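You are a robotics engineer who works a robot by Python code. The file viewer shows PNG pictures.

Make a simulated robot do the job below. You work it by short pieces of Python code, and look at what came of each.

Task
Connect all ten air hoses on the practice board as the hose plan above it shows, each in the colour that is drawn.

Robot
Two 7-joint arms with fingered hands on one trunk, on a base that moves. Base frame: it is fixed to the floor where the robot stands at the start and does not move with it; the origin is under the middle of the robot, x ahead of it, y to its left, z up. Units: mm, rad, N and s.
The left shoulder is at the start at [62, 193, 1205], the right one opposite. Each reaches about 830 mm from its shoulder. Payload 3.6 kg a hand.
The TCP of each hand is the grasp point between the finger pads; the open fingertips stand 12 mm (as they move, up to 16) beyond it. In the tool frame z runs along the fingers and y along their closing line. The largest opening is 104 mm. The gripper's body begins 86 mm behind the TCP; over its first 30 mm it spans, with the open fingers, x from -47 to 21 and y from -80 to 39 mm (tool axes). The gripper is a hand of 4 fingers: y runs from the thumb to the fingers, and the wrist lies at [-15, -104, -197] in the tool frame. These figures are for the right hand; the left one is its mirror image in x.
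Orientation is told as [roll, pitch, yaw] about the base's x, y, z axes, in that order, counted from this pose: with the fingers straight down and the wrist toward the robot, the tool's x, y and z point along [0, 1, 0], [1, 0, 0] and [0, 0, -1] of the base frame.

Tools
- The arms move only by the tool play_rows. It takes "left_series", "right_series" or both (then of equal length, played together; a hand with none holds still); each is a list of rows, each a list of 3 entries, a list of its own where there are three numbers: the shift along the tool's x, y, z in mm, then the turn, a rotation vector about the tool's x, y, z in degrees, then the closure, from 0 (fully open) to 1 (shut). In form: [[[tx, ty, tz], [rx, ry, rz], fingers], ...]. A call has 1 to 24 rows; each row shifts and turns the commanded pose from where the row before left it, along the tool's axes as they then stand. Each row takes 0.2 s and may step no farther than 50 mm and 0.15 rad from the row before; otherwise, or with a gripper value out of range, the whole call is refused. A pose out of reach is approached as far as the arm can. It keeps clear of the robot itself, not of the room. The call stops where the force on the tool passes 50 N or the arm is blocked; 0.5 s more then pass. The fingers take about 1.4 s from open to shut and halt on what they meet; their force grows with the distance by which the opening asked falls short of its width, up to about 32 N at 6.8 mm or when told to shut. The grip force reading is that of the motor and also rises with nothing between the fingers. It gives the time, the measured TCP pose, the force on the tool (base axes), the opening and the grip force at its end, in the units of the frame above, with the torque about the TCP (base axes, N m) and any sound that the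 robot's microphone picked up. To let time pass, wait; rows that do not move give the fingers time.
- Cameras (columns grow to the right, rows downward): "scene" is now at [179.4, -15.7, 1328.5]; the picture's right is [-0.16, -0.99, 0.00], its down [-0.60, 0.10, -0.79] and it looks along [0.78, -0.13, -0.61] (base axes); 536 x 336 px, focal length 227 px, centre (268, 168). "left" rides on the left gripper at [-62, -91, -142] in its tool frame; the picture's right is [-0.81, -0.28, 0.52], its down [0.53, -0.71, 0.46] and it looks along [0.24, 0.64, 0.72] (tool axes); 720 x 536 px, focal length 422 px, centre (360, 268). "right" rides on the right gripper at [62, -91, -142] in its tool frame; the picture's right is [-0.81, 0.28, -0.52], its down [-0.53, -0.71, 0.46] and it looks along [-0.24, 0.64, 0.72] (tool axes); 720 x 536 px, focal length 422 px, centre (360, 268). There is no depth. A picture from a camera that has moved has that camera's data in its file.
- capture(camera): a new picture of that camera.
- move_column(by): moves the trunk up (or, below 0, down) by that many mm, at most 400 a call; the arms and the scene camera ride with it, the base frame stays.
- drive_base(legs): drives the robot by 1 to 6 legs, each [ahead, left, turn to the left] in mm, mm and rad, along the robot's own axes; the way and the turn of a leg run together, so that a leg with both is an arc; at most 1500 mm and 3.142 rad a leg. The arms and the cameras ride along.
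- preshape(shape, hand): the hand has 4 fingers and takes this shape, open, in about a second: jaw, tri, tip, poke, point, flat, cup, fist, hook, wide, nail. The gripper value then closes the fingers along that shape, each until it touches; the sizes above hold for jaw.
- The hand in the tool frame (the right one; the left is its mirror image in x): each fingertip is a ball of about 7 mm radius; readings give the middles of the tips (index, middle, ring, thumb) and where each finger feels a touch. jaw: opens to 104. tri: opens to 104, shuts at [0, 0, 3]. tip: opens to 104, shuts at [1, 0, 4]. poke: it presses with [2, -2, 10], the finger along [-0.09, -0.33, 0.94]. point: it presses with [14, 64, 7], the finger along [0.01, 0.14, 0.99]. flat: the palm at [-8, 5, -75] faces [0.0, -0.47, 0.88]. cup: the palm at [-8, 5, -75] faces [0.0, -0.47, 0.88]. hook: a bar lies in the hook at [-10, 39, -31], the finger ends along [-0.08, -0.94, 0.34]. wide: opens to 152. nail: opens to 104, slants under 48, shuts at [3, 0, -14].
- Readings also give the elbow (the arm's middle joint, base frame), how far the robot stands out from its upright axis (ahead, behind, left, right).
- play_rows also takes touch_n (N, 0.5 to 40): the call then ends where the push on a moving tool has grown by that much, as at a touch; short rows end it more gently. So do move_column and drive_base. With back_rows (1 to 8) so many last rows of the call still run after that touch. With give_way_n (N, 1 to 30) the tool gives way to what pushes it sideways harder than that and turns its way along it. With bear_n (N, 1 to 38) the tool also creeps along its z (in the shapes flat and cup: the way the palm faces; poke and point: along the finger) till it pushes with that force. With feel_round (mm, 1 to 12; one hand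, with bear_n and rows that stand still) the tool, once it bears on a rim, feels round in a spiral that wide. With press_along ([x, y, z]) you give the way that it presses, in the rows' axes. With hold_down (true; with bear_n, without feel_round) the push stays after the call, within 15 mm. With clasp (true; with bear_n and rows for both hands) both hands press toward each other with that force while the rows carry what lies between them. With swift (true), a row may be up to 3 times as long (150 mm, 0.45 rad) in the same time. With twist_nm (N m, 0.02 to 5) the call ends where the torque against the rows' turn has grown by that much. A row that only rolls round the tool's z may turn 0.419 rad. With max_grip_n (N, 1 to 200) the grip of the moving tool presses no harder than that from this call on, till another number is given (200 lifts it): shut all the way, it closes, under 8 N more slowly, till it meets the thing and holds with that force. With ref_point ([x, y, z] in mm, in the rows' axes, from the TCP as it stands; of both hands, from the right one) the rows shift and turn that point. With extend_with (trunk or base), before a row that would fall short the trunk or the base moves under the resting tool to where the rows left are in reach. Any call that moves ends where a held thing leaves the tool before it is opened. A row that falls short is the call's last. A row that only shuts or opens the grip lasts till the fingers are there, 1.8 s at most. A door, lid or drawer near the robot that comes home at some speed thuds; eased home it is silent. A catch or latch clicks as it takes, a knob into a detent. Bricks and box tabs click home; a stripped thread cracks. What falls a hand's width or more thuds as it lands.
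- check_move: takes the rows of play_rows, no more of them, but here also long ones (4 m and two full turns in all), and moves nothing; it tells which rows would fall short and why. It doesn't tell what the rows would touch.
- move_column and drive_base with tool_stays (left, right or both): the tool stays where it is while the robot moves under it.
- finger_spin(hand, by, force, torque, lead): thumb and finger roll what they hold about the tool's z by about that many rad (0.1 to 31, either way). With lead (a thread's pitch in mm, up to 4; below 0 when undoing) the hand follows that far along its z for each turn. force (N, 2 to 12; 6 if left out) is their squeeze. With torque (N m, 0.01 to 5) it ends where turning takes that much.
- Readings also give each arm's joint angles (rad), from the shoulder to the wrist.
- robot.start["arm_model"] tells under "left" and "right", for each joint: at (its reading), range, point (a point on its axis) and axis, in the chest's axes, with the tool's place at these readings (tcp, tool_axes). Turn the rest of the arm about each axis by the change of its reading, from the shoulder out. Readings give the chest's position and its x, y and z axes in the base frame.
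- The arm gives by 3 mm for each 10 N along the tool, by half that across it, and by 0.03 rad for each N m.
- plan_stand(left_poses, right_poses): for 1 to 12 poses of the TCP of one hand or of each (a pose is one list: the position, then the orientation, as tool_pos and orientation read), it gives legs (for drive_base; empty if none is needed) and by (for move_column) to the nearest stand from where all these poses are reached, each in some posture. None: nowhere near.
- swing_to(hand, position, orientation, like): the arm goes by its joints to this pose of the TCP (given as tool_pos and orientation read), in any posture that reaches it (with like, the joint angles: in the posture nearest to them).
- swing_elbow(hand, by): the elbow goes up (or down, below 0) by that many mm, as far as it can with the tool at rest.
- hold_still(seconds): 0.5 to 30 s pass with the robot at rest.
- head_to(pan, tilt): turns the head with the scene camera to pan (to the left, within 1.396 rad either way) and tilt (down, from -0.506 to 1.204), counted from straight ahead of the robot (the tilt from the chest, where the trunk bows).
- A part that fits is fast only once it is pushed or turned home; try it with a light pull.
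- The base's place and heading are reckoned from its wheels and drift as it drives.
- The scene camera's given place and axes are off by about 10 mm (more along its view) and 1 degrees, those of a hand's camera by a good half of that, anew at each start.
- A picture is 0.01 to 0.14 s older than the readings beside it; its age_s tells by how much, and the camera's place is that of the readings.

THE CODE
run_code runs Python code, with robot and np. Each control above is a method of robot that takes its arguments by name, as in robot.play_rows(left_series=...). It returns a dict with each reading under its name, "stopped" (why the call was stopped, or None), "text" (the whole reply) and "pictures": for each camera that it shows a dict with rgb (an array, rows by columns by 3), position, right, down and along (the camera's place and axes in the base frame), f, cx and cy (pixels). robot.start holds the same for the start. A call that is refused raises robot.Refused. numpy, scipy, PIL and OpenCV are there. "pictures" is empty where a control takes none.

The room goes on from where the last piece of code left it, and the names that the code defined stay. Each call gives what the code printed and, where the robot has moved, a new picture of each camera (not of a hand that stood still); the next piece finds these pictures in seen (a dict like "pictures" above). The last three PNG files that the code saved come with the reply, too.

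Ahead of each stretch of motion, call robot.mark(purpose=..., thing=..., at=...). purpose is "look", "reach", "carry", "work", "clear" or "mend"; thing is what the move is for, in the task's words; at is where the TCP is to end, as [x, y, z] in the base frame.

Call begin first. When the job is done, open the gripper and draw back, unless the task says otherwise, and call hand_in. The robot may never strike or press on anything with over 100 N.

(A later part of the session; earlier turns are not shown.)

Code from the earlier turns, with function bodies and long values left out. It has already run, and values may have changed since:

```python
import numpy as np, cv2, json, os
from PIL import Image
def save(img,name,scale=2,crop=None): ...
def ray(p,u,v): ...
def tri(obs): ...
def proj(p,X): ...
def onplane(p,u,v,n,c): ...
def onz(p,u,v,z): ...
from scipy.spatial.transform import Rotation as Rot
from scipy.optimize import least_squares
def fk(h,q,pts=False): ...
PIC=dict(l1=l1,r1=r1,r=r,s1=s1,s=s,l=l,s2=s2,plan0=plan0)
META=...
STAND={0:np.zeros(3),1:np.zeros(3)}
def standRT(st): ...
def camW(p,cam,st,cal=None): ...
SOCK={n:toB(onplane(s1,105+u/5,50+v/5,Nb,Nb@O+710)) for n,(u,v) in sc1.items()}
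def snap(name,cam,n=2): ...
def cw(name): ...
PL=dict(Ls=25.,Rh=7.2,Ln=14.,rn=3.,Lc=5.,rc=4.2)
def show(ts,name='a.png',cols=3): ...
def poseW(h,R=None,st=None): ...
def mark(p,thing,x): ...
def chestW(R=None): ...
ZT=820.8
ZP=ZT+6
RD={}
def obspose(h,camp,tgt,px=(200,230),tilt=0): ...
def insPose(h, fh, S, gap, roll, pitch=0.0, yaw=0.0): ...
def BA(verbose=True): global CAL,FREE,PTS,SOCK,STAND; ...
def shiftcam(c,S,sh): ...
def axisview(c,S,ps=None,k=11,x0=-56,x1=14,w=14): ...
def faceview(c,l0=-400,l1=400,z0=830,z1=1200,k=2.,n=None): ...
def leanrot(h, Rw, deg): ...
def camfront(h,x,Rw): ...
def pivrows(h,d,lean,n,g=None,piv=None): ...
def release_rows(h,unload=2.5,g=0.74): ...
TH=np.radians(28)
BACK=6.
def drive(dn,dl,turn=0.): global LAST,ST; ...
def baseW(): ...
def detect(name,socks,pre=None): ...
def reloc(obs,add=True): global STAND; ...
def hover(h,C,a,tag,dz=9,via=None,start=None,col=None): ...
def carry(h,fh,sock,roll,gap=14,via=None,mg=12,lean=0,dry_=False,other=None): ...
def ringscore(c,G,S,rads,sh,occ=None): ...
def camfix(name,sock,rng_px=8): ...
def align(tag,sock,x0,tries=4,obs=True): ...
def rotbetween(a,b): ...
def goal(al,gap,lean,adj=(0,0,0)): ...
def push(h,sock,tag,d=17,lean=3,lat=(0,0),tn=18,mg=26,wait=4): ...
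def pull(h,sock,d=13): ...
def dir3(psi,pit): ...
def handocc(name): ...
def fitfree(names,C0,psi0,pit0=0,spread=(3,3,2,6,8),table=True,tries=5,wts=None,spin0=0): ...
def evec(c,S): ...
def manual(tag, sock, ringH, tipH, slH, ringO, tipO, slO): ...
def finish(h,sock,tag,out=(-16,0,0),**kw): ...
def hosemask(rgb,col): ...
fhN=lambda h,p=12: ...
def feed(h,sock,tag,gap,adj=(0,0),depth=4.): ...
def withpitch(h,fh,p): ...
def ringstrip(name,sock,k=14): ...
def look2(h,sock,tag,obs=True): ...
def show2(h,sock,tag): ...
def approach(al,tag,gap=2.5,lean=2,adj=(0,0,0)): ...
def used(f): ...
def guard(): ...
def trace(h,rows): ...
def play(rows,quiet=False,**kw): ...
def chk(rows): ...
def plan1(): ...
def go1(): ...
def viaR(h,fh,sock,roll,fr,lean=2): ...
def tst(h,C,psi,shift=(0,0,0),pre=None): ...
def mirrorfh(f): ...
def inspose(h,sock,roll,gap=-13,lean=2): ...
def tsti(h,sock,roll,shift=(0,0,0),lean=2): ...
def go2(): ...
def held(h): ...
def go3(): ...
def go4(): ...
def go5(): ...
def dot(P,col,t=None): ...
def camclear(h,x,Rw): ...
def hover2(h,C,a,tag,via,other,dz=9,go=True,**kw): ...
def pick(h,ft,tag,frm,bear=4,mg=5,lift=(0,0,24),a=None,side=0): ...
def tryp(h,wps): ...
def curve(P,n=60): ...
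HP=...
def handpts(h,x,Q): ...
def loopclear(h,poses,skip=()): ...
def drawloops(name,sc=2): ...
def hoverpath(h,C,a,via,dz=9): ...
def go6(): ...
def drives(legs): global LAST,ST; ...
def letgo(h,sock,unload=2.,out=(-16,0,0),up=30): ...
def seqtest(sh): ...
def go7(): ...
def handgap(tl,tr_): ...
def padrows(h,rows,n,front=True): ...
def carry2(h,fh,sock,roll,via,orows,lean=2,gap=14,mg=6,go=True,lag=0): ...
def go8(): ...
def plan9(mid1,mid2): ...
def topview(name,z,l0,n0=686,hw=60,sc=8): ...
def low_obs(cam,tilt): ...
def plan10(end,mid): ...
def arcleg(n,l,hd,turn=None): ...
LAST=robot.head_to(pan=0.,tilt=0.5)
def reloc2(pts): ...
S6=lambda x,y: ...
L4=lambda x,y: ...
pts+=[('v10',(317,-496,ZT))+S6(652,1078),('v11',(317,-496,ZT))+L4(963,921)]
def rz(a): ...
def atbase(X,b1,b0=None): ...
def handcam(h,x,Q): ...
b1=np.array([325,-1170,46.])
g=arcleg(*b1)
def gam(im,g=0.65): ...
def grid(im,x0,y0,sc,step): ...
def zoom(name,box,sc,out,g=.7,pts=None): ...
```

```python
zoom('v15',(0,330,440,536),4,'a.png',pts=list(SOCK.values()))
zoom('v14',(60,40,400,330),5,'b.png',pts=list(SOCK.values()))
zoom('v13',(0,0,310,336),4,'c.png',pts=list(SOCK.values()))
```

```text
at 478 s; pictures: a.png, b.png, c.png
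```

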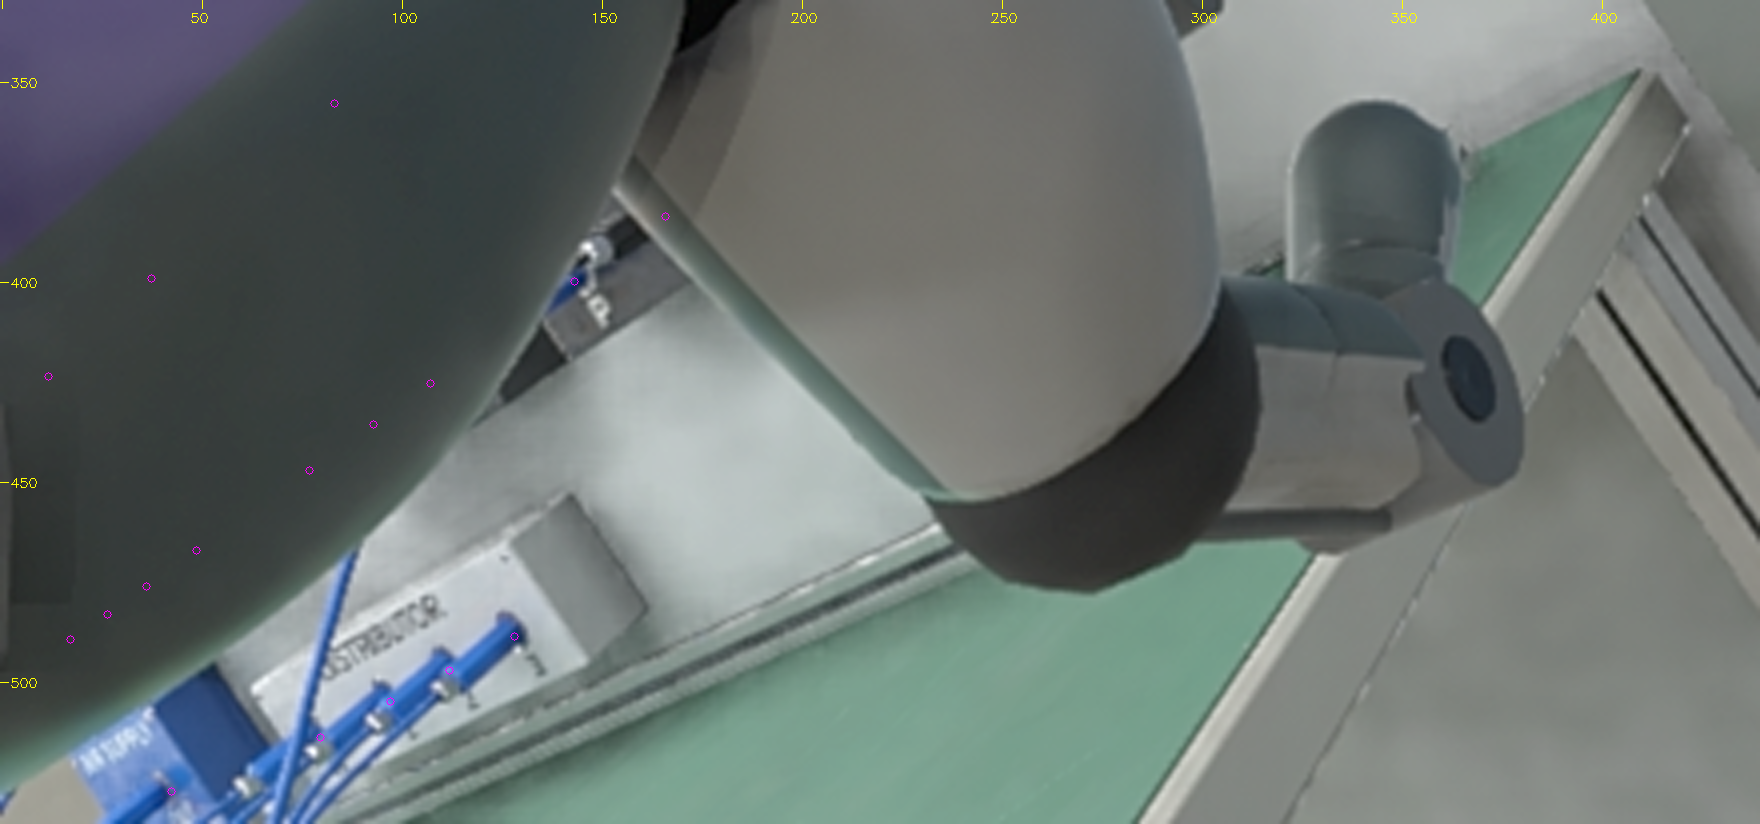

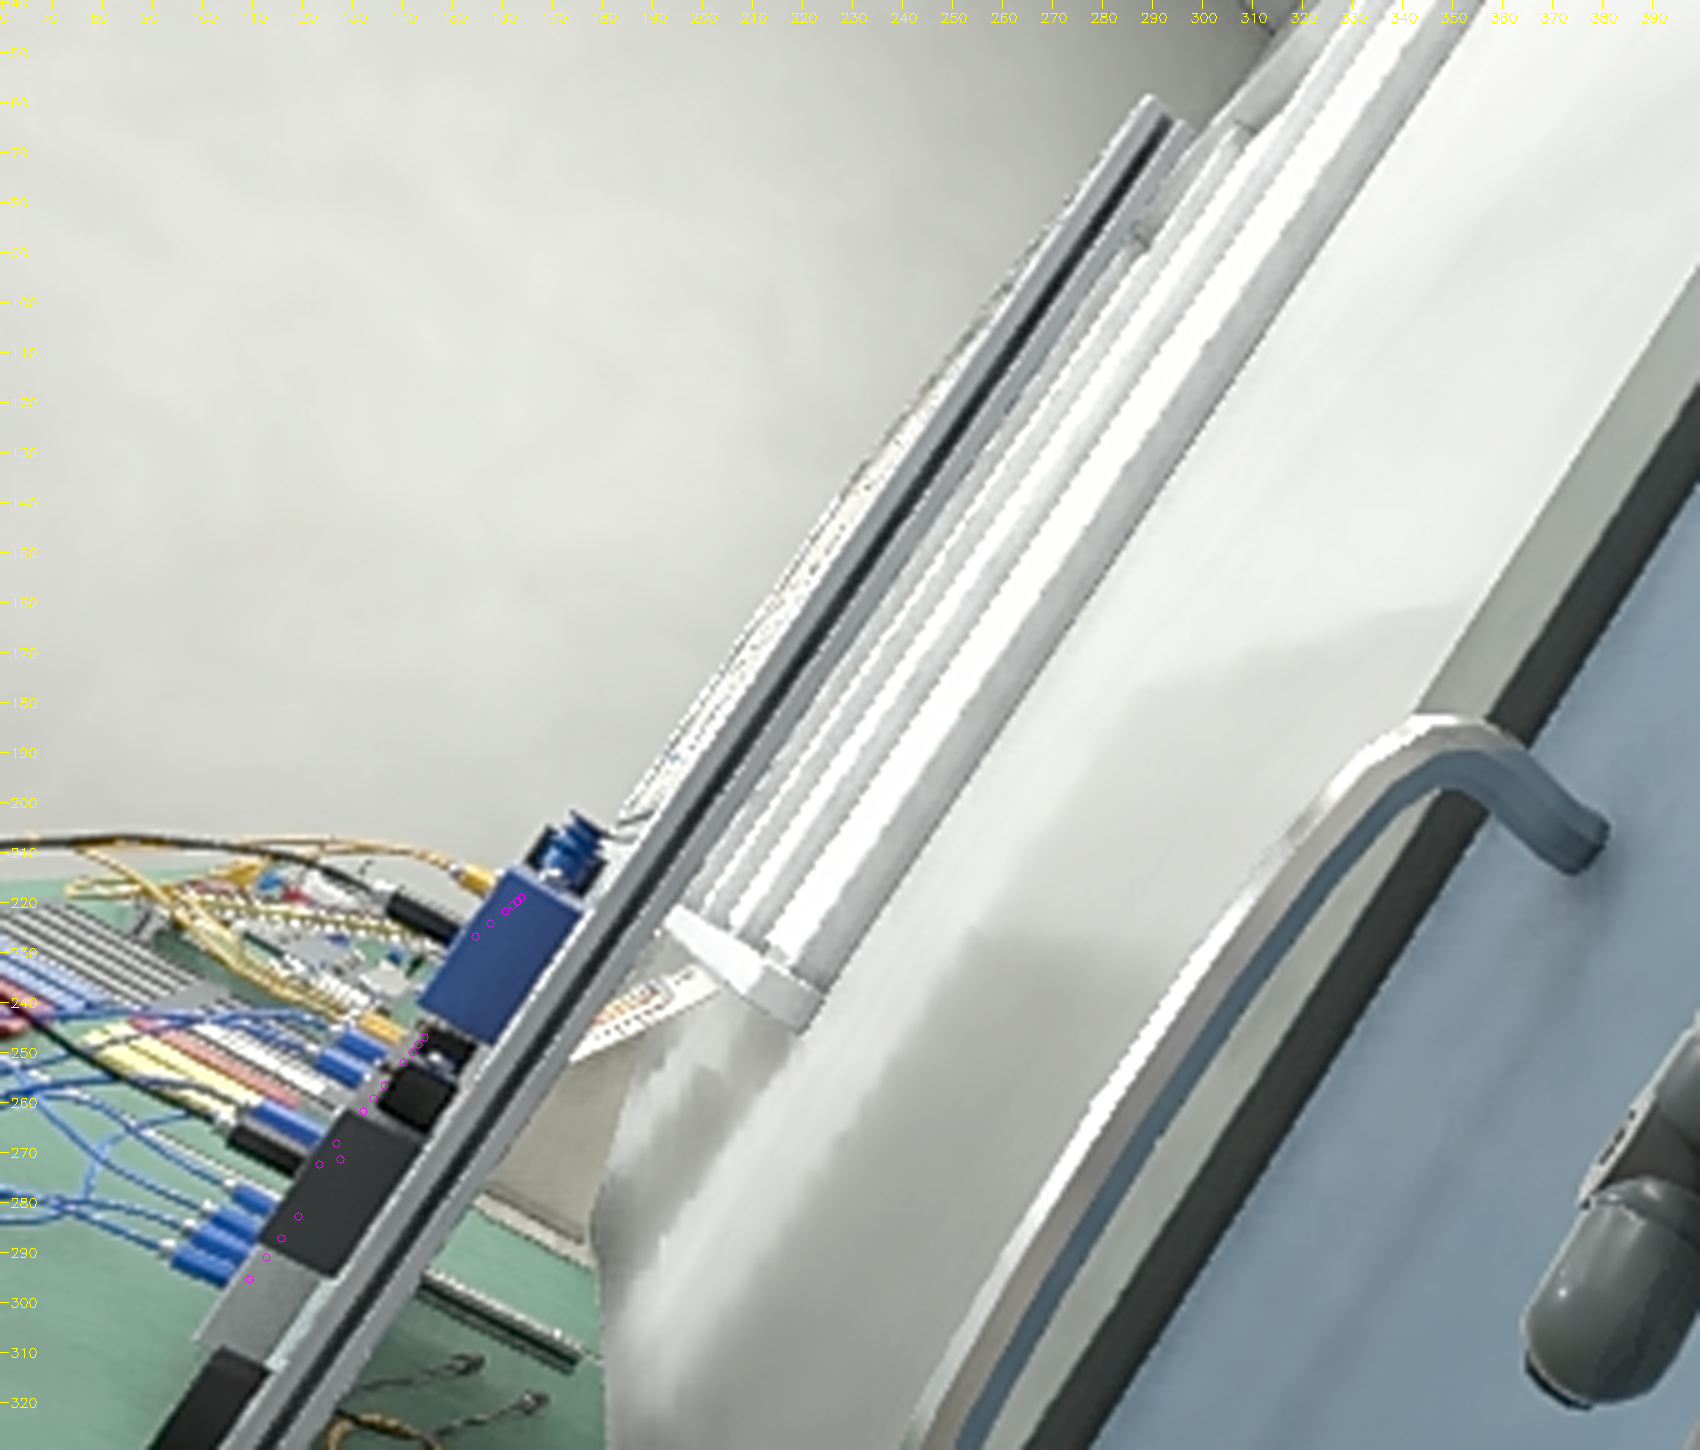

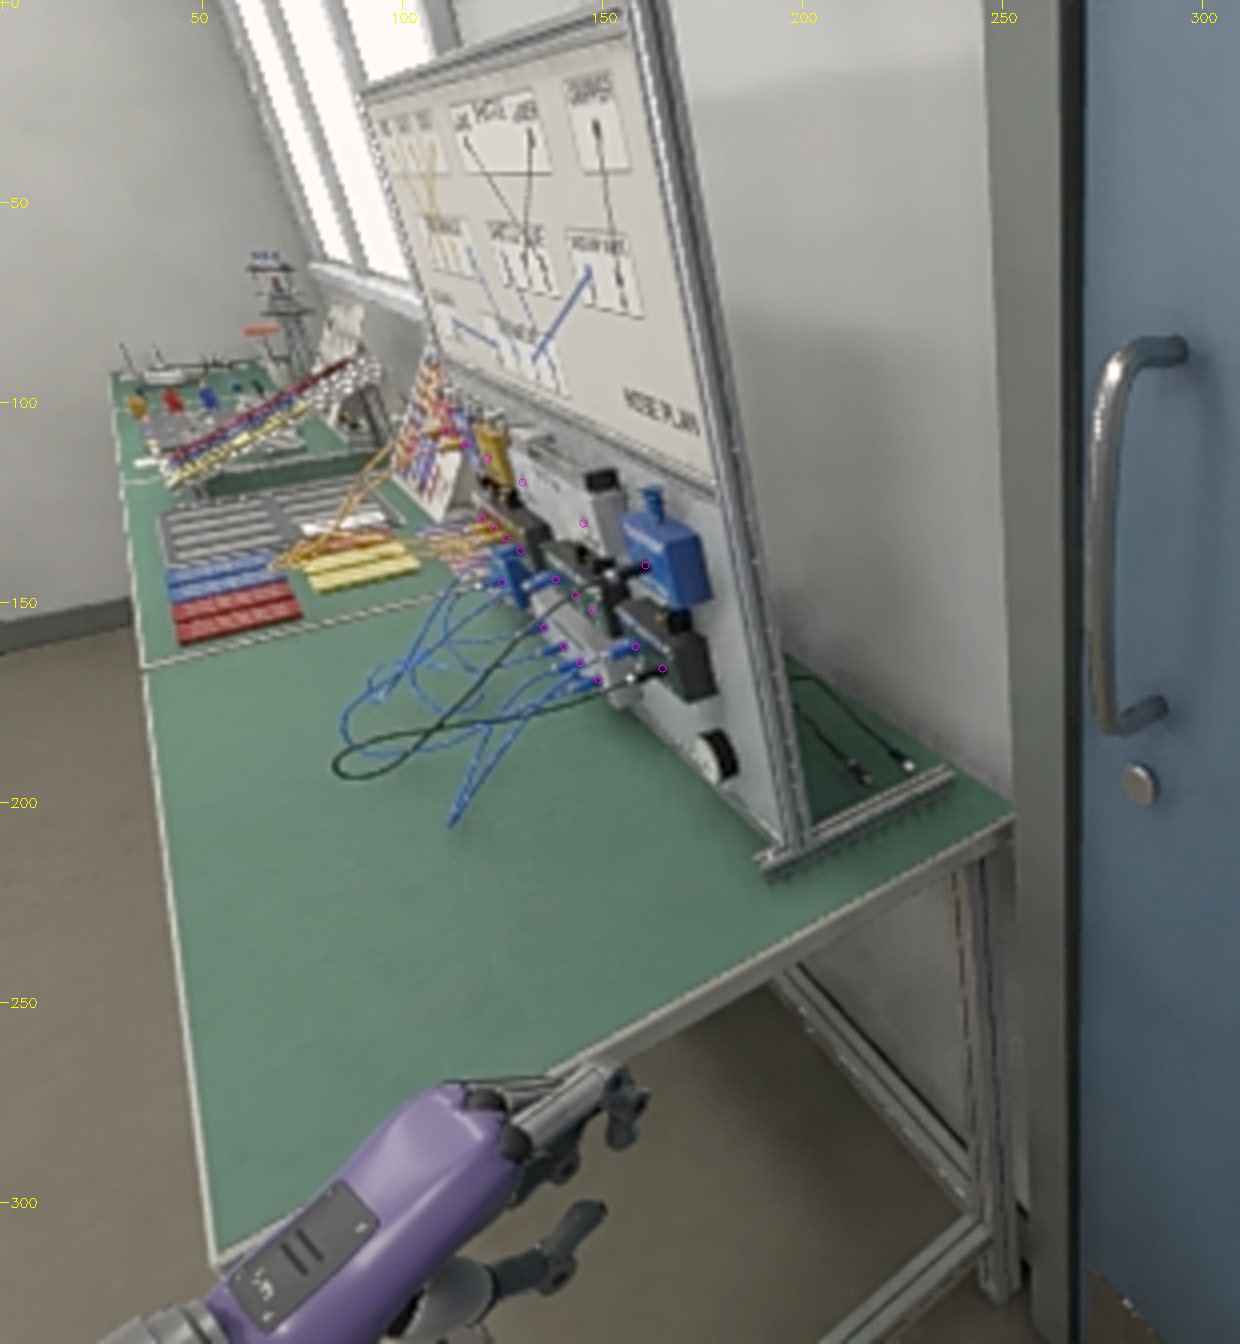

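```python
def zp(x0,y0,sc): return lambda x,y:((x+.5)/sc+x0-.5,(y+.5)/sc+y0-.5)
zA=zp(40,280,8);zB=zp(60,40,5);zC=zp(140,110,10);zD=zp(0,330,4);zE=zp(0,0,4);z3=zp(0,0,3);z2=zp(0,0,2);z1=zp(0,0,1);zF=zp(0,150,4)
GEO=dict(nf0=690,nf1=885,lf=-425,n0=720,n1=740,zt=1445,lL=385,nw=912,lb=-498,nb=318,ndoor=905,lh=-685,zh0=1000,zh1=1262,nlock=895,llock=-680,zlock=955,nfr=880,lfr0=-535,lfr1=-610,ls=700,zs0=1100,zs1=1130,ns=830)
F=None # free coordinate
OB=[('v14',zA(73,765),('nf0','lf',ZT)),('v14',zA(1075,1160),('nf1','lf',ZT)),('v14',zA(1122,1090),('nf1','lf',ZT+20)),('v14',zA(1128,1050),('nf1','lf+20',ZT+20)),
('v14',zA(122,688),('nf0','lf',ZT+20)),('v14',zA(150,648),('nf0','lf+20',ZT+20)),('v14',zA(293,745),('n0','lf',ZT+20)),('v14',zA(388,785),('n1','lf',ZT+20)),
('v14',zA(1075,280),('nf1','lL-20',ZT)),('v14',zA(1095,243),('nf1','lL-20',ZT+20)),
('v14',zA(1120,200),('nw',F,ZT)),('v14',zA(1150,660),('nw',F,ZT)),('v14',zA(1180,1130),('nw',F,ZT)),('v14',zA(0,938),(F,'lb',ZT)),('v14',zA(1070,1335),(F,'lb',ZT)),
('v14',zB(1148,96),('n0','lf','zt')),('v14',zB(1196,130),('n1','lf','zt')),('v14',zB(1590,840),('ndoor','lh','zh1')),('v14',zF(1095,900),('ndoor','lh','zh0')),('v14',zF(936,1092),('nlock','llock','zlock')),
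('v14',zB(803,1033),('nw','ls','zs0')),('v14',zB(822,1003),('nw','ls','zs1')),('v14',zB(678,905),('ns','ls','zs1')),('v14',zB(662,932),('ns','ls','zs0')),
('v14',zA(1185,1150),('nfr','lfr0',F)),('v14',zB(1420,705),('nfr','lfr0',F)),('v14',zB(1488,715),('nfr','lfr1',F)),('v14',zA(1135,1435),('nfr','lfr1',F)),('v14',zB(1533,745),('ndoor','lfr1',F)),
('v13',zC(988,832),('nf1','lf',ZT+20)),('v13',zC(960,812),('nf1','lf+20',ZT+20)),('v13',zC(505,1065),('nf0','lf',ZT+20)),('v13',zC(482,1045),('nf0','lf+20',ZT+20)),('v13',zC(520,1110),('nf0','lf',ZT)),
('v13',zC(570,540),('nw',F,ZT)),('v13',zC(1130,905),('nw',F,ZT)),('v13',zC(1135,935),(F,'lb',ZT)),('v13',zC(680,1190),(F,'lb',ZT)),('v13',zC(1440,862),('nlock','llock','zlock')),('v13',zC(1505,665),('ndoor','lh','zh0')),('v13',zE(1180,349),('ndoor','lh','zh1')),
('v13',zC(222,317),'GRIP'),('v13',zC(265,580),'vA'),('v13',zC(192,515),'vP'),('v13',zE(213,1258),('nb','lb',ZT)),('v13',zE(143,668),('nb',F,ZT)),('v13',zC(1100,20),('nfr','lfr0',F)),('v13',zC(1135,900),('nfr','lfr0',F)),('v13',zC(1255,20),('nfr','lfr1',F)),
('v15',zD(1641,70),('nw','lb',ZT)),('v15',zD(512,628),'d3'),('v15',zD(443,660),'d2'),('v15',zD(380,692),'d1'),('v15',zD(575,278),'vP'),('v15',zD(165,783),'OUT'),('v15',zD(1140,820),(F,'lb',ZT)),('v15',zD(1315,555),(F,'lb',ZT)),('v15',z1(454,215),('nlock','llock','zlock')),('v15',z1(432,163),('ndoor','lh','zh0')),
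('v10',S6(945,812),('nw','lb',ZT)),('v11',L4(988,745),('nw','lb',ZT)),('v10',S6(652,1078),('nb','lb',ZT)),('v11',L4(963,921),('nb','lb',ZT)),('v10',S6(1153,726),('nlock','llock','zlock')),('v11',L4(1086,477),('nlock','llock','zlock')),
('v10',z3(612,228),('nw','ls','zs1')),('v10',z3(611,243),('nw','ls','zs0')),('v10',S6(130,117),('n0','lL','zt')),('v10',S6(893,68),('n0','lf','zt')),('v11',L4(400,95),('n0','lf','zt')),
('s30',z3(1290,578),('nb','lb',ZT)),('s30',z3(400,577),('nb',F,ZT)),
('s',None,None)][:-1]+[(k,(u,v),X) for k,X,u,v in pts if isinstance(X,str)]
def fitgeo(OB,GEO,fixst=()):
    names=list(GEO);ks=sorted({o[0] for o in OB});sts=sorted({META[k][1] for k in ks if k not in fixst})
    def cams(x):
        S={s:x[len(names)+3*i:len(names)+3*i+3]*[1,1,1e-3] for i,s in enumerate(sts)};C={};o=len(names)+3*len(sts)
        for i,k in enumerate(ks):
            c=camW(PIC[k],META[k][0],S.get(META[k][1],STAND[META[k][1]]) if k not in fixst else STAND[META[k][1]]);d=x[o+6*i:o+6*i+6];Rr=Rot.from_rotvec(d[:3]*1e-3).as_matrix()
            for a in('right','down','along'):c[a]=Rr@c[a]
            c['position']=c['position']+d[3:];C[k]=c
        return S,C
    def res(x,det=False):
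        G=dict(zip(names,x));S,C=cams(x);r=[]
        for k,uv,X in OB:
            c=C[k]
            if isinstance(X,str): e=proj(c,SOCK[X])-uv
            else:
                P=np.array([np.nan if a is None else (eval(a,{},G) if isinstance(a,str) else a) for a in X],float)
                if np.isnan(P).any():
                    i=int(np.isnan(P).argmax());P[i]=0;o,d=ray(c,*uv);nn=np.cross(P-o,np.eye(3)[i]);nn/=np.linalg.norm(nn);e=np.array([c['f']*(d@nn)/(d@c['along'])/np.hypot(nn@c['right'],nn@c['down']),0])
                else: e=proj(c,P)-uv
            r+=list(e/.6)
        if det: return np.linalg.norm(np.reshape(r,(-1,2)),axis=1)*.6
        return np.r_[r,(x[len(names)+3*len(sts):].reshape(-1,6)/[3,3,3,1.5,1.5,1.5]).ravel(),(x[:len(names)]-np.array(list(GEO.values())))/300]
    x0=np.r_[list(GEO.values()),np.concatenate([STAND[s]*[1,1,1e3] for s in sts]),np.zeros(6*len(ks))]
    so=least_squares(res,x0,loss='soft_l1');S,C=cams(so.x);e=res(so.x,True)
    print('rms',np.sqrt((e**2).mean()).round(2),[(OB[i][0],OB[i][2],e[i].round(1)) for i in np.argsort(-e)[:6]])
    return dict(zip(names,so.x)),S,C
GF,SF,CF=fitgeo(OB,GEO,fixst=('s30',))
print({k:round(float(v),1) for k,v in GF.items()})
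for s in SF: print(s,(STAND[s]*[1,1,1e3]).round(1),(SF[s]*[1,1,1e3]).round(1));STAND[s]=SF[s]
print(baseW(),CF['v14']['position'].round(1))
c=CF['v14']
for nm,q in dict(K2a=(838,903),K2a_r=(862,850),K2b=(1030,990),K2b_r=(1050,935),Ya=(610,530),Ya_r=(640,480),Yb=(780,612),Yb_r=(797,558),K3a=(930,258),K3a_r=(885,268),K3b=(1035,317),K3b_r=(995,330)).items(): print(nm,onz(c,*zA(*q),ZP).round(0))
for nm,q in dict(K2u=(980,632),K2u2=(1060,655),K2u3=(1120,710),Yu=(715,355),Yu2=(770,352),Yu3=(872,420),K3u=(700,340),K3u2=(780,368),K3u3=(850,380),K3u4=(740,300)).items(): print(nm,onz(c,*zA(*q),ZT+2).round(0))
c=CF['v13']
for nm,q in dict(K2a=(772,852),K2a_r=(725,805),K2b=(875,817),K2b_r=(822,775),K2u=(630,595)).items(): print(nm,onz(c,*zC(*q),ZP).round(0))
```

```text
rms 0.93 [('v14', ('nw', 'ls', 'zs0'), np.float64(4.0)), ('v14', ('nw', 'ls', 'zs1'), np.float64(3.6)), ('v15', 'vP', np.float64(2.0)), ('v10', ('n0', 'lL', 'zt'), np.float64(1.9)), ('v14', ('nf0', 'lf', 820.8), np.float64(1.7)), ('v14', ('nf1', 'lf', 820.8), np.float64(1.5))]
{'nf0': 686.0, 'nf1': 886.0, 'lf': -430.1, 'n0': 715.3, 'n1': 733.1, 'zt': 1440.8, 'lL': 394.1, 'nw': 911.8, 'lb': -497.6, 'nb': 319.8, 'ndoor': 890.4, 'lh': -681.5, 'zh0': 1022.9, 'zh1': 1261.8, 'nlock': 883.0, 'llock': -670.2, 'zlock': 952.4, 'nfr': 875.5, 'lfr0': -532.9, 'lfr1': -600.0, 'ls': 710.6, 'zs0': 1103.9, 'zs1': 1131.5, 'ns': 787.8}
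14 [  71.  -182.8 -186.5] [  76.  -180.  -181.2]
15 [  71.  -182.8 -186.5] [  73.  -174.  -186.6]
[  340.5 -1164.2    46.5] [  700.4 -1161.2  1128.8]
K2a [ 827. -361.  827.]
K2a_r [ 830. -327.  827.]
K2b [ 872. -365.  827.]
K2b_r [ 877. -330.  827.]
Ya [ 754. -192.  827.]
Ya_r [ 756. -143.  827.]
Yb [ 800. -196.  827.]
Yb_r [ 800. -148.  827.]
K3a [821. 267. 827.]
K3a_r [805. 217. 827.]
K3b [864. 257. 827.]
K3b_r [849. 206. 827.]
K2u [ 855. -127.  823.]
K2u2 [ 880. -115.  823.]
K2u3 [ 899. -139.  823.]
Yu [763.  20. 823.]
Yu2 [778.  52. 823.]
Yu3 [814.  31. 823.]
K3u [757.  28. 823.]
K3u2 [782.  40. 823.]
K3u3 [804.  64. 823.]
K3u4 [763.  96. 823.]
K2a [ 829. -364.  827.]
K2a_r [ 834. -322.  827.]
K2b [ 873. -372.  827.]
K2b_r [ 875. -331.  827.]
K2u [ 896. -135.  827.]
at 478 s; pictures: none, as the robot has not moved
```

```python
keys=list(PIC)
# pair each scene picture with the reading that has the same camera place
SR={}
for i,k in enumerate(keys):
    if k in META and META[k][0]=='scene':
        nb=[(abs(j-i),keys[j]) for j in range(max(0,i-3),min(len(keys),i+4)) if keys[j] in RD]
        print(k,[(n,RD[n]['time_s']) for d,n in sorted(nb)], PIC[k].keys() if i<8 else '')
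print([k for k in RD if k.endswith('o')][:60])
Cp,Ca=chestW()
for h in ['left','right']:
    x,Rt,P,A=fk(h,LAST[h+'_joint angles'],True);print(h,(Cp+Ca@x).round(1),poseW(h)[0].round(1),'elbow',(Cp+Ca@P[3]).round(0))
b=baseW();
for h in ['left','right']:
    x,Rt,P,A=fk(h,LAST[h+'_joint angles'],True);print(h,[(rz(-b[2])@(Cp+Ca@p-[b[0],b[1],0])).round(0) for p in P])
```

```text
s1 [] dict_keys(['position', 'right', 'down', 'along', 'f', 'cx', 'cy', 'age_s', 'rgb'])
s [] dict_keys(['position', 'right', 'down', 'along', 'f', 'cx', 'cy', 'age_s', 'rgb'])
s2 [] dict_keys(['position', 'right', 'down', 'along', 'f', 'cx', 'cy', 'age_s', 'rgb'])
plan0 [] dict_keys(['position', 'right', 'down', 'along', 'f', 'cx', 'cy', 'age_s', 'rgb'])
s5 [] 
s6 [('l21', 83.3), ('y1a', 84.5), ('r7', 83.3), ('y1c', 87.1), ('a9o', 75.8), ('y1l', 88.1)] 
s7 [('l22', 101.2), ('r9', 109.0), ('l23', 109.0), ('r8', 101.2), ('y1so', 97.9)] 
s8 [('l23', 109.0), ('y2a', 110.9), ('r9', 109.0), ('y2c', 319.9), ('y2l', 320.9)] 
s9 [('r10', 128.4), ('r11', 134.3), ('l24', 128.4), ('l25', 134.3), ('y2sxo', 338.7)] 
s10 [('b2a', 139.7), ('l25', 134.3), ('b2c', 226.0), ('r11', 134.3), ('b2l', 227.0)] 
s11 [('b2ph', 231.1), ('l26', 147.4), ('b2po', 231.1), ('r12', 147.4), ('b2l', 227.0), ('b2qh', 232.2)] 
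s12 [('b2sxo', 238.6), ('r13', 161.3), ('b2sxh', 238.6), ('r14', 170.9), ('b2so', 237.4), ('l27', 170.9)] 
s13 [('k1a', 173.6), ('l27', 170.9), ('k1c', 177.6), ('r14', 170.9), ('k1l', 178.7), ('r13', 161.3)] 
s14 [('k1sxo', 191.7), ('l28', 194.1), ('k1sxh', 191.7), ('r15', 194.1), ('k1so', 190.4), ('k2A', 201.0)] 
s15 [('k2sxo', 215.6), ('l29', 217.2), ('k2sxh', 215.6), ('r16', 217.2), ('b2A', 222.3), ('k2so', 214.4)] 
s16 [('b2A', 222.3), ('l30', 240.3), ('b3N', 243.6), ('r16', 217.2), ('b3M', 244.9), ('l29', 217.2)] 
s17 [('b3A', 248.9), ('b3O', 246.9), ('b3M', 244.9), ('b3c', 251.6), ('b3N', 243.6), ('b3l', 252.9)] 
s18 [('b3l', 252.9), ('l31', 259.7), ('b3c', 251.6), ('r17', 259.7), ('b3A', 248.9), ('b3ph', 261.8)] 
s19 [('b3sxo', 269.0), ('l32', 270.7), ('b3sxh', 269.0), ('b4A', 274.5), ('b3so', 267.7), ('b4Ao', 274.5)] 
s20 [('b4sxo', 289.6), ('l33', 291.5), ('b4sxh', 289.6), ('r18', 291.5), ('b4so', 288.3), ('b5A', 296.7)] 
s21 [('b5sxo', 311.8), ('l34', 313.5), ('b5sxh', 311.8), ('r19', 313.5), ('b5so', 310.5), ('y2A', 317.5)] 
s22 [('l35', 325.1), ('y2A', 317.5), ('r19', 313.5), ('r20', 325.1), ('l34', 313.5)] 
s23 [('l36', 340.6), ('r20', 325.1), ('l35', 325.1), ('r21', 340.6)] 
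s24 [('l37', 349.0), ('r21', 340.6), ('l36', 340.6), ('r22', 349.0), ('b6N', 352.0)] 
s25 [('b6sxo', 371.6), ('l38', 373.4), ('b6sxh', 371.6), ('r23', 373.4), ('b6so', 370.2), ('y3N', 377.0)] 
s26 [('y3A', 381.8), ('y3O', 379.1), ('y3N', 377.0), ('r23', 373.4), ('y3P', 384.6)] 
s27 [('y3A', 381.8), ('y3P', 384.6), ('y3Q', 384.6), ('y3B', 388.0), ('y3O', 379.1)] 
s28 [('l39', 407.9), ('y3sxo', 406.1), ('r24', 407.9), ('y3sxh', 406.1), ('b7A', 412.6), ('y3so', 404.8)] 
s29 [('b7sxo', 430.7), ('l40', 432.6), ('b7sxh', 430.7), ('r26', 432.6), ('b7so', 429.4)] 
s30 [('r26', 432.6), ('l40', 432.6), ('v2', 446.0), ('v3', 446.0)] 
v1 [('v2', 446.0), ('r26', 432.6), ('v3', 446.0), ('l40', 432.6)] 
v4 [('v3', 446.0), ('v2', 446.0)] 
v5 [('v3', 446.0), ('v2', 446.0)] 
v6 [('v3', 446.0)] 
v7 [] 
v10 [] 
v13 [] 
['a1o', 'a2o', 'a3o', 'a4o', 'a5o', 'a6o', 'a7o', 'a8o', 'a9o', 'y1po', 'y1qo', 'y1ro', 'y1so', 'y2po', 'y2qo', 'y2ro', 'y2so', 'y2sxo', 'b2po', 'b2qo', 'b2ro', 'b2so', 'b2sxo', 'k1po', 'k1qo', 'k1ro', 'k1so', 'k1sxo', 'k2po', 'k2qo', 'k2ro', 'k2so', 'k2sxo', 'b3po', 'b3qo', 'b3ro', 'b3so', 'b3sxo', 'b4Ao', 'b4po', 'b4qo', 'b4ro', 'b4so', 'b4sxo', 'b5po', 'b5qo', 'b5ro', 'b5so', 'b5sxo', 'b6po', 'b6qo', 'b6ro', 'b6so', 'b6sxo', 'y3po', 'y3qo', 'y3ro', 'y3so', 'y3sxo', 'b7po']
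left [ 498.1 -698.1  936.4] [ 498.7 -697.5  936.2] elbow [  51. -744. 1160.]
right [ 794.4 -997.3 1116.7] [ 793.  -995.6 1117.2] elbow [  720. -1496.  1208.]
left [array([  59.,  125., 1205.]), array([  59.,  193., 1205.]), array([  67.,  286., 1198.]), array([ 105.,  499., 1160.]), array([ 167.,  461., 1096.]), array([270., 333., 989.]), array([317., 304., 985.])]
right [array([  59., -125., 1205.]), array([  59., -193., 1205.]), array([  39., -284., 1208.]), array([  21., -504., 1208.]), array([ 108., -470., 1185.]), array([ 257., -349., 1145.]), array([ 303., -319., 1147.])]
at 478 s; pictures: none, as the robot has not moved
```

```python
def linkfr(h,q,Cp,Ca):
    x,Rt,P,A=fk(h,q,True);P=Cp+P@Ca.T;A=A@Ca.T;return Cp+Ca@x,Ca@Rt,P,A
def ring(c,a,r,n=40):
    a=a/np.linalg.norm(a);u=np.cross(a,[.3,.5,.8]);u/=np.linalg.norm(u);v=np.cross(a,u);t=np.linspace(0,2*np.pi,n)
    return c+r*(np.outer(np.cos(t),u)+np.outer(np.sin(t),v))
def projM(c,X):
    d=np.atleast_2d(X)-c['position'];z=d@c['along'];return np.c_[c['cx']+c['f']*(d@c['right'])/z,c['cy']+c['f']*(d@c['down'])/z],z
def poly(im,c,X,sc,col,off=(0,0),th=1):
    uv,z=projM(c,X)
    if (z>20).all(): cv2.polylines(im,[((uv-off+.5)*sc).astype(np.int32)],False,col,th,cv2.LINE_AA)
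def sph(im,c,X,r,sc,col,off=(0,0)):
    d=X-c['position'];D=np.linalg.norm(d)
    if D>r*1.05: poly(im,c,ring(X-d/D*r*r/D,d,r*np.sqrt(1-(r/D)**2)),sc,col,off)
def chestof(k,rk):
    R=RD[rk] if isinstance(rk,str) else rk;Rm,t=standRT(STAND[META[k][1]]);return R,Rm@np.array(R['chest position'])+t,Rm@np.array(R['chest axes']).T
def armover(k,rk,sc=3,prof=((60,35),(85,52),(115,60),(150,60),(180,50),(205,40)),drum=(38,36)):
    c=cw(k);R,Cp,Ca=chestof(k,rk);im=cv2.resize(gam(c['rgb'],.75),None,fx=sc,fy=sc,interpolation=cv2.INTER_CUBIC)
    for h in ['left','right']:
        x,Q,P,A=linkfr(h,R[h+'_joint angles'],Cp,Ca);f=P[5]-P[4];f/=np.linalg.norm(f)
        poly(im,c,np.array([P[3],P[4],P[5],P[6],x]),sc,(255,255,0))
        for s in(-1,1): poly(im,c,ring(P[5]+A[5]*s*drum[1],A[5],drum[0]),sc,(0,255,255))
        for d,r in prof: poly(im,c,ring(P[5]-f*d,f,r),sc,(0,255,0))
        for s in(-1,1): poly(im,c,ring(P[3]+A[3]*s*45,A[3],50),sc,(0,255,255))
        for p in HP[:19]: sph(im,c,x+Q@(p[:3]*[1 if h=='left' else -1,1,1]),p[3],sc,(255,0,0))
        sph(im,c,x+Q@(HP[20,:3]*[1 if h=='left' else -1,1,1]),HP[20,3],sc,(255,0,0))
    return im
Image.fromarray(armover('s6','l21')).save('a.png');Image.fromarray(armover('s30','l40')).save('b.png');Image.fromarray(armover('s27','y3A')).save('c.png')
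```

```text
at 478 s; pictures: a.png, b.png, c.png
```

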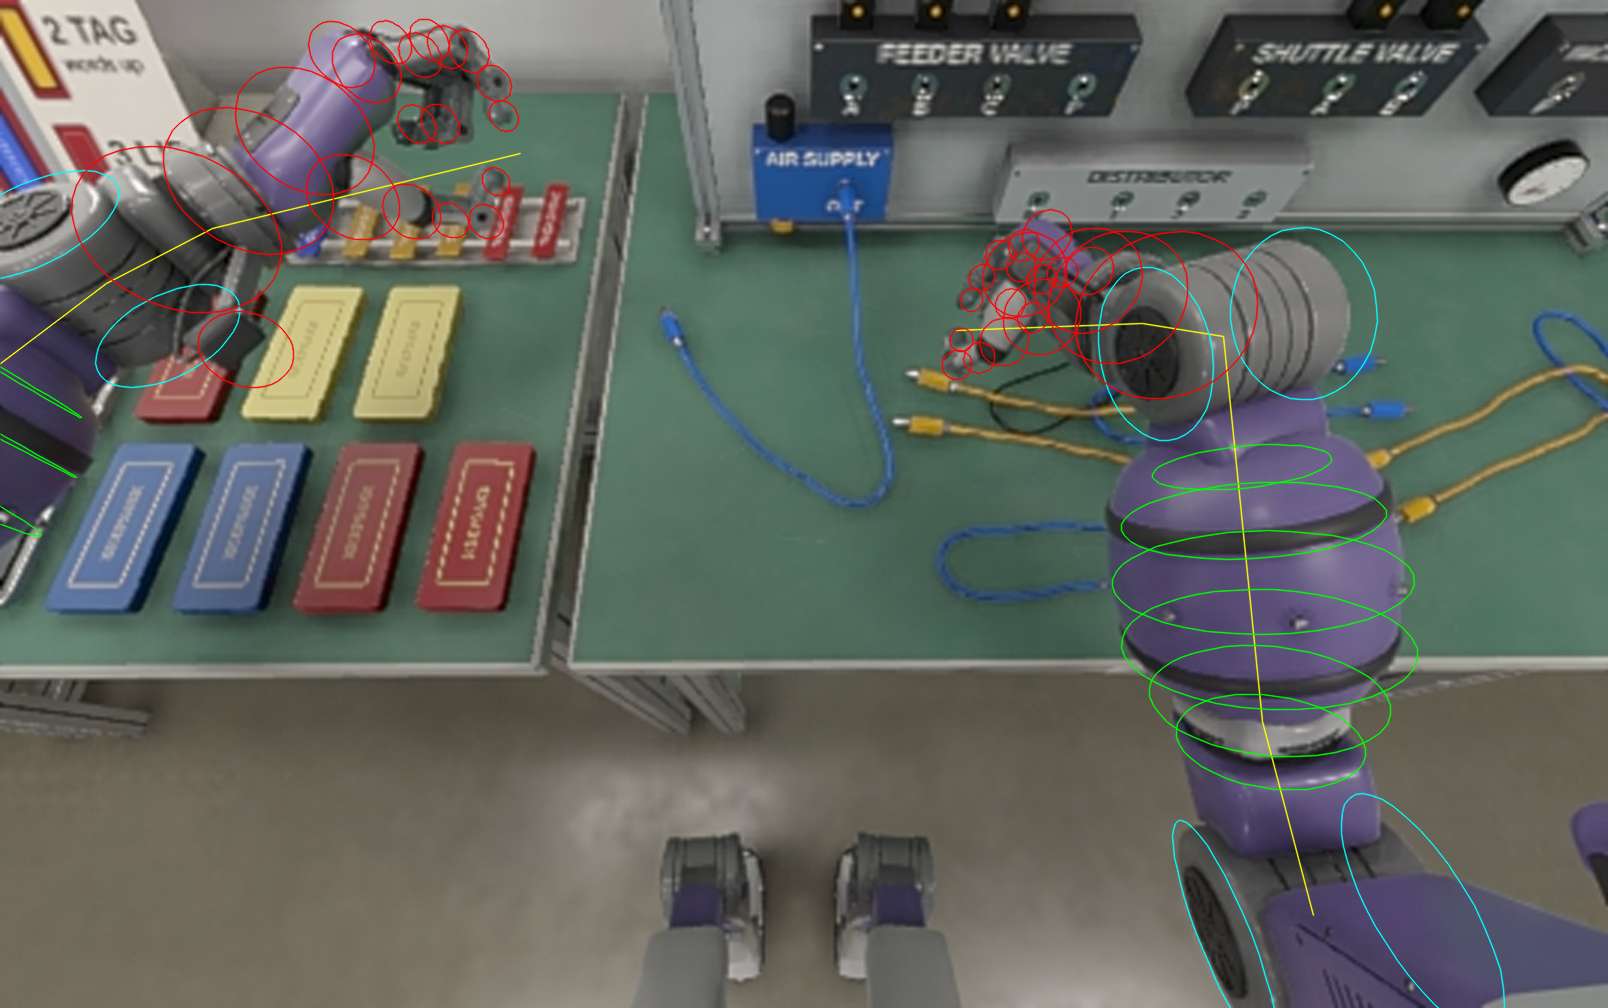

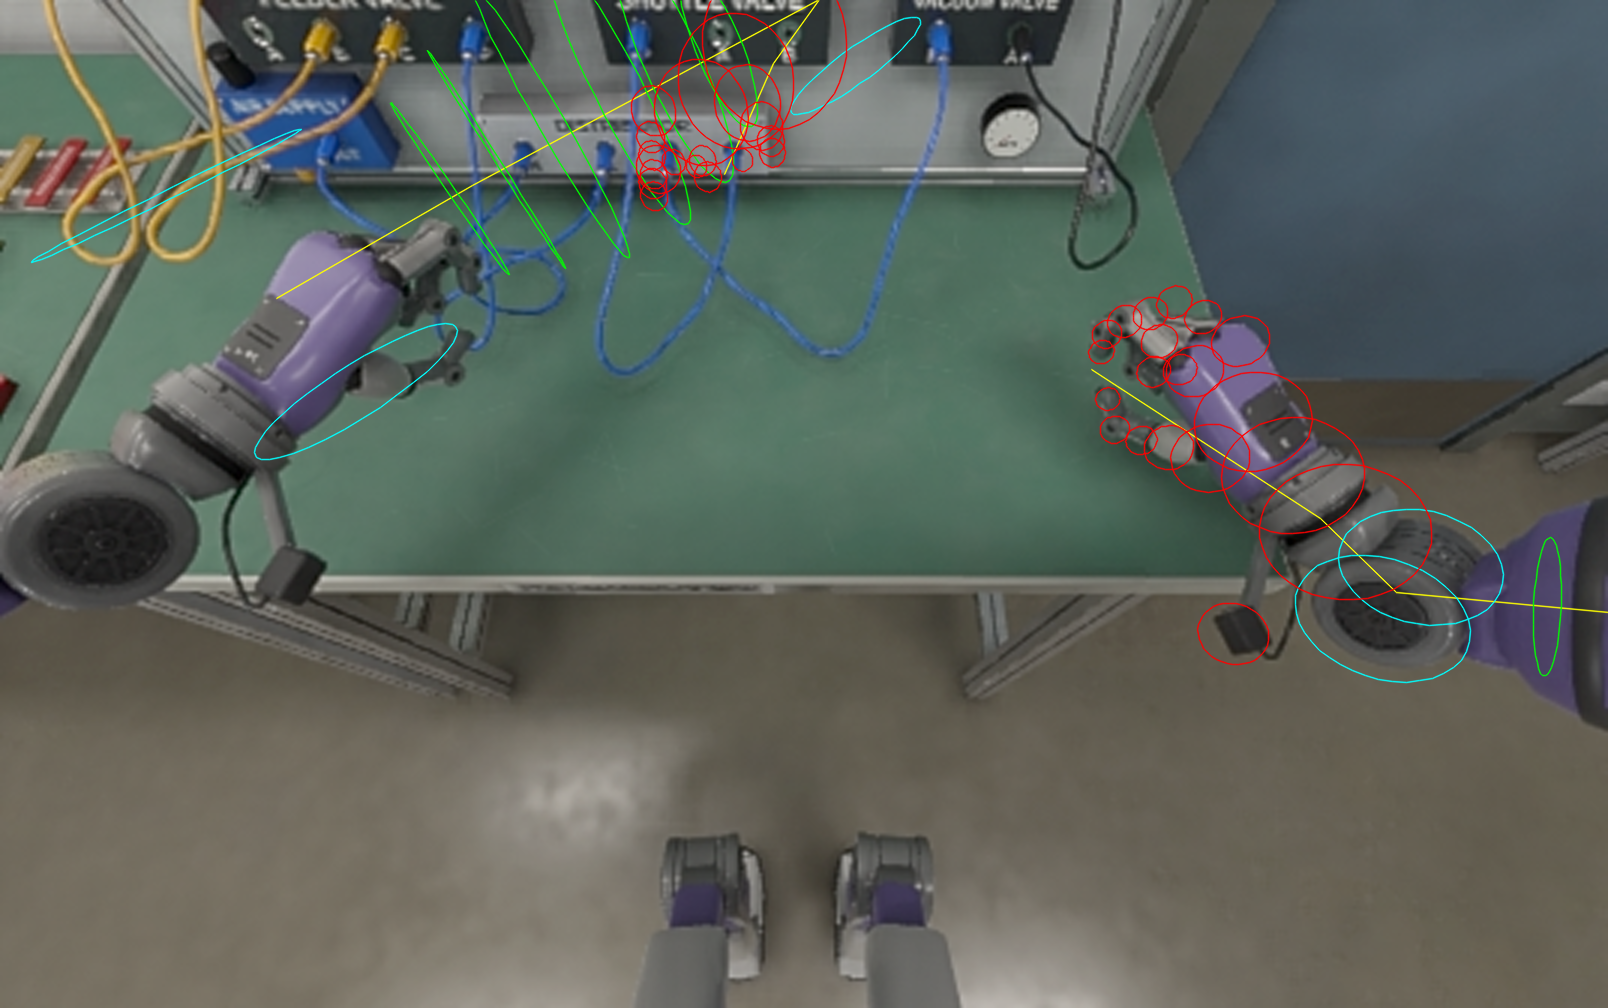

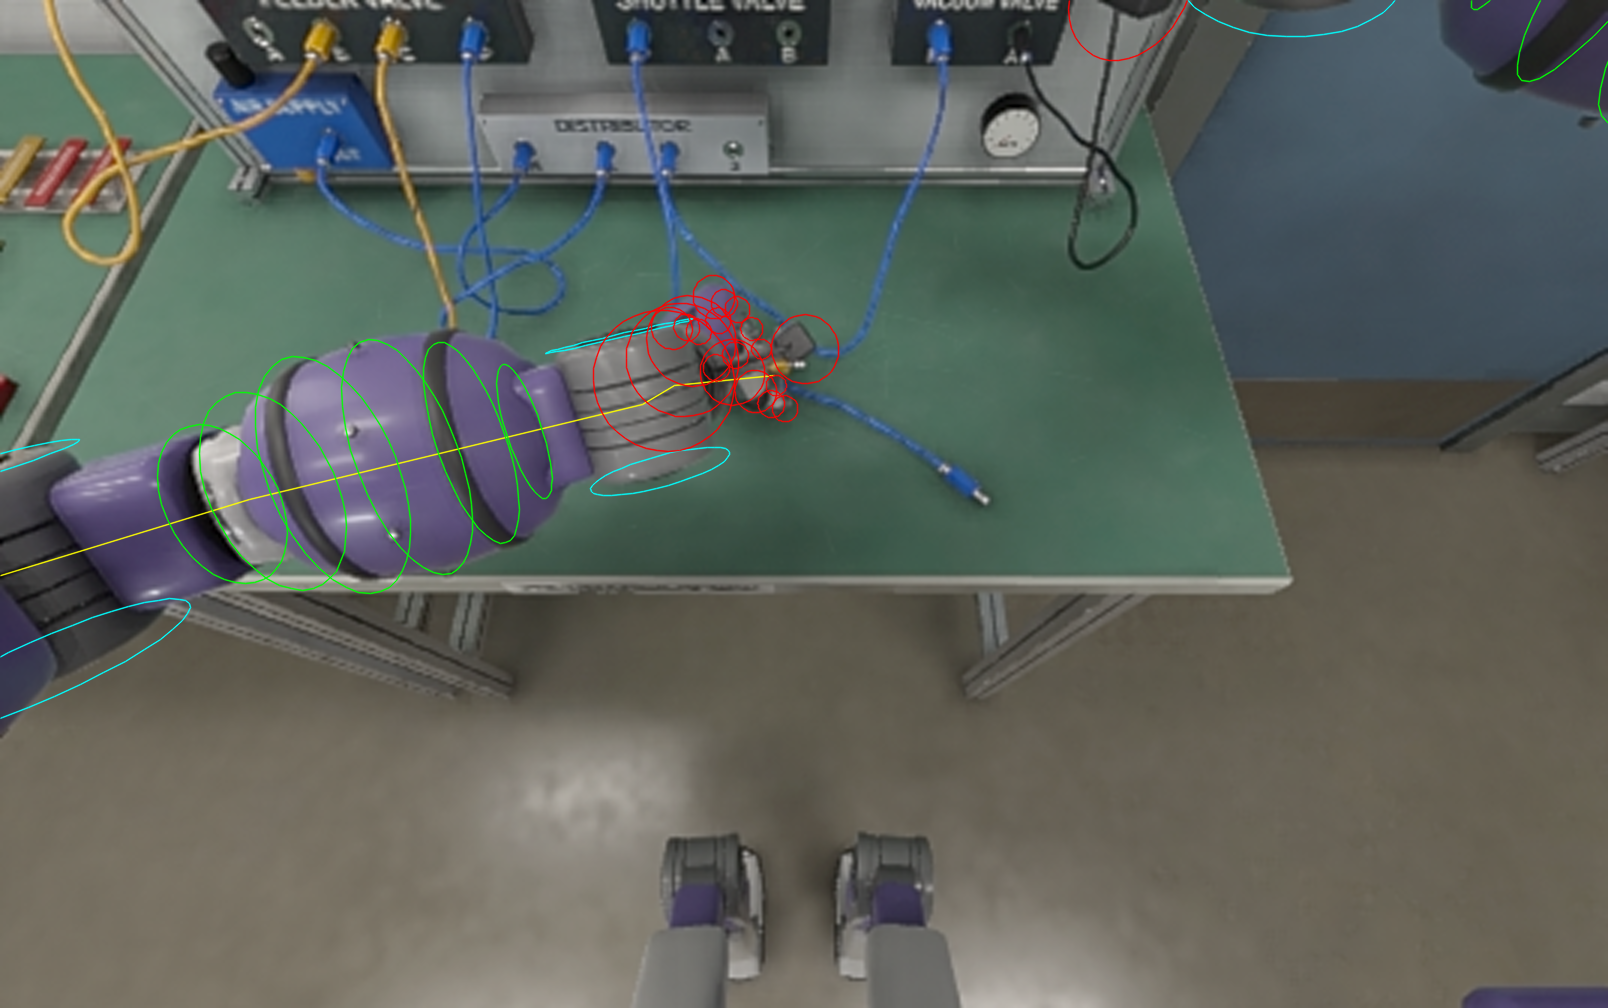

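```python
c=CF['v14'];print('handle bar',[onplane(c,*zF(*q),[0,1,0],-681.5).round(0) for q in [(1130,490),(1040,630),(1230,330),(965,800)]])
c=CF['v13'];print([onplane(c,*zC(*q),[0,1,0],-681.5).round(0) for q in [(1362,100),(1355,400),(1357,600)]])
print(tri([(CF['v14'],)+zF(1130,490),(CF['v15'],372,90)]))
# pictures that show the robot's own hips / legs
cand=[]
for k,R in RD.items():
    if k not in PIC: continue
    p=PIC[k];x,y,a=R['robot x, y, heading'];sc=0
    for X in [(0,0,800),(0,150,800),(0,-150,800),(0,0,500),(0,0,200),(0,0,1000)]:
        Xb=rz(np.degrees(a))@np.array(X,float)+[x,y,0];d=(Xb-p['position'])@np.array(p['along'])
        if d>50:
            u,v=proj(p,Xb);sc+=(0<u<720 and 0<v<536)
    if sc: cand.append((sc,k))
cand.sort(reverse=True);print(cand[:30])
ts=[]
for s_,k in cand[:6]:
    t=gam(PIC[k]['rgb'],.7).copy();cv2.putText(t,k,(5,25),0,.9,(255,255,0),2);ts.append(t)
if ts: show(ts,'a.png',cols=2)
p=cw('s30');R,Cp,Ca=chestof('s30','l40');print(Cp.round(0),p['position'].round(0))
for z in (0,100,200): print(z,[onz(p,u/3,v/3,z).round(0) for u,v in [(665,840),(760,850),(930,840),(745,978)]])
print(sorted({(round(R['chest position'][2]),round(float(np.degrees(np.arcsin(-R['chest axes'][0][2]))),0)) for R in RD.values()}))
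print([R['stands out'] for R in list(RD.values())[::12]])
```

```text
handle bar [array([ 832., -682., 1132.]), array([ 832., -682., 1084.]), array([ 831., -682., 1187.]), array([ 840., -682., 1032.])]
[array([ 830., -682., 1196.]), array([ 829., -682., 1122.]), array([ 831., -682., 1065.])]
(array([ 832.57, -683.59, 1127.8 ]), [4.0, 4.0])
[(np.int64(2), 'y1sh'), (np.int64(2), 'y1rh'), (np.int64(2), 'y1qh'), (np.int64(2), 'y1ph'), (np.int64(2), 'r8'), (np.int64(2), 'l32'), (np.int64(2), 'l30'), (np.int64(2), 'l29'), (np.int64(2), 'l28'), (np.int64(2), 'k2sxh'), (np.int64(2), 'k2sh'), (np.int64(2), 'k2rh'), (np.int64(2), 'k2qh'), (np.int64(2), 'k2ph'), (np.int64(2), 'k1sh'), (np.int64(2), 'k1rh'), (np.int64(2), 'k1qh'), (np.int64(2), 'k1ph'), (np.int64(2), 'b6ph'), (np.int64(2), 'b3sxh'), (np.int64(2), 'b3sh'), (np.int64(2), 'b3rh'), (np.int64(2), 'b3qh'), (np.int64(2), 'b3ph'), (np.int64(2), 'b2sh'), (np.int64(2), 'b2rh'), (np.int64(2), 'b2qh'), (np.int64(2), 'b2ph'), (np.int64(1), 'y3rh'), (np.int64(1), 'y3qh')]
[  61. -135. 1214.] [ 163. -139. 1292.]
0 [array([123.,  93.,   0.]), array([107., -69.,   0.]), array([ 120., -359.,    0.]), array([-74., -49.,   0.])]
100 [array([126.,  75., 100.]), array([111., -75., 100.]), array([ 124., -342.,  100.]), array([-55., -56., 100.])]
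200 [array([130.,  57., 200.]), array([116., -80., 200.]), array([ 127., -325.,  200.]), array([-37., -63., 200.])]
[(1210, 25.0), (1212, 25.0), (1213, 25.0), (1214, 25.0), (1215, 25.0), (1216, 24.0), (1216, 25.0)]
[[531.0, 260.0, 260.0, 295.0], [601.0, 260.0, 266.0, 433.0], [607.0, 260.0, 267.0, 433.0], [611.0, 260.0, 535.0, 372.0], [680.0, 260.0, 562.0, 260.0], [540.0, 260.0, 553.0, 260.0], [664.0, 260.0, 365.0, 531.0], [606.0, 260.0, 341.0, 531.0], [595.0, 260.0, 335.0, 531.0], [558.0, 260.0, 570.0, 531.0], [639.0, 260.0, 374.0, 514.0], [503.0, 260.0, 377.0, 570.0], [589.0, 260.0, 282.0, 570.0], [623.0, 260.0, 562.0, 289.0], [528.0, 260.0, 299.0, 571.0], [672.0, 260.0, 362.0, 459.0], [535.0, 260.0, 452.0, 443.0], [659.0, 260.0, 477.0, 421.0], [656.0, 260.0, 260.0, 557.0]]
at 478 s; pictures: a.png
```

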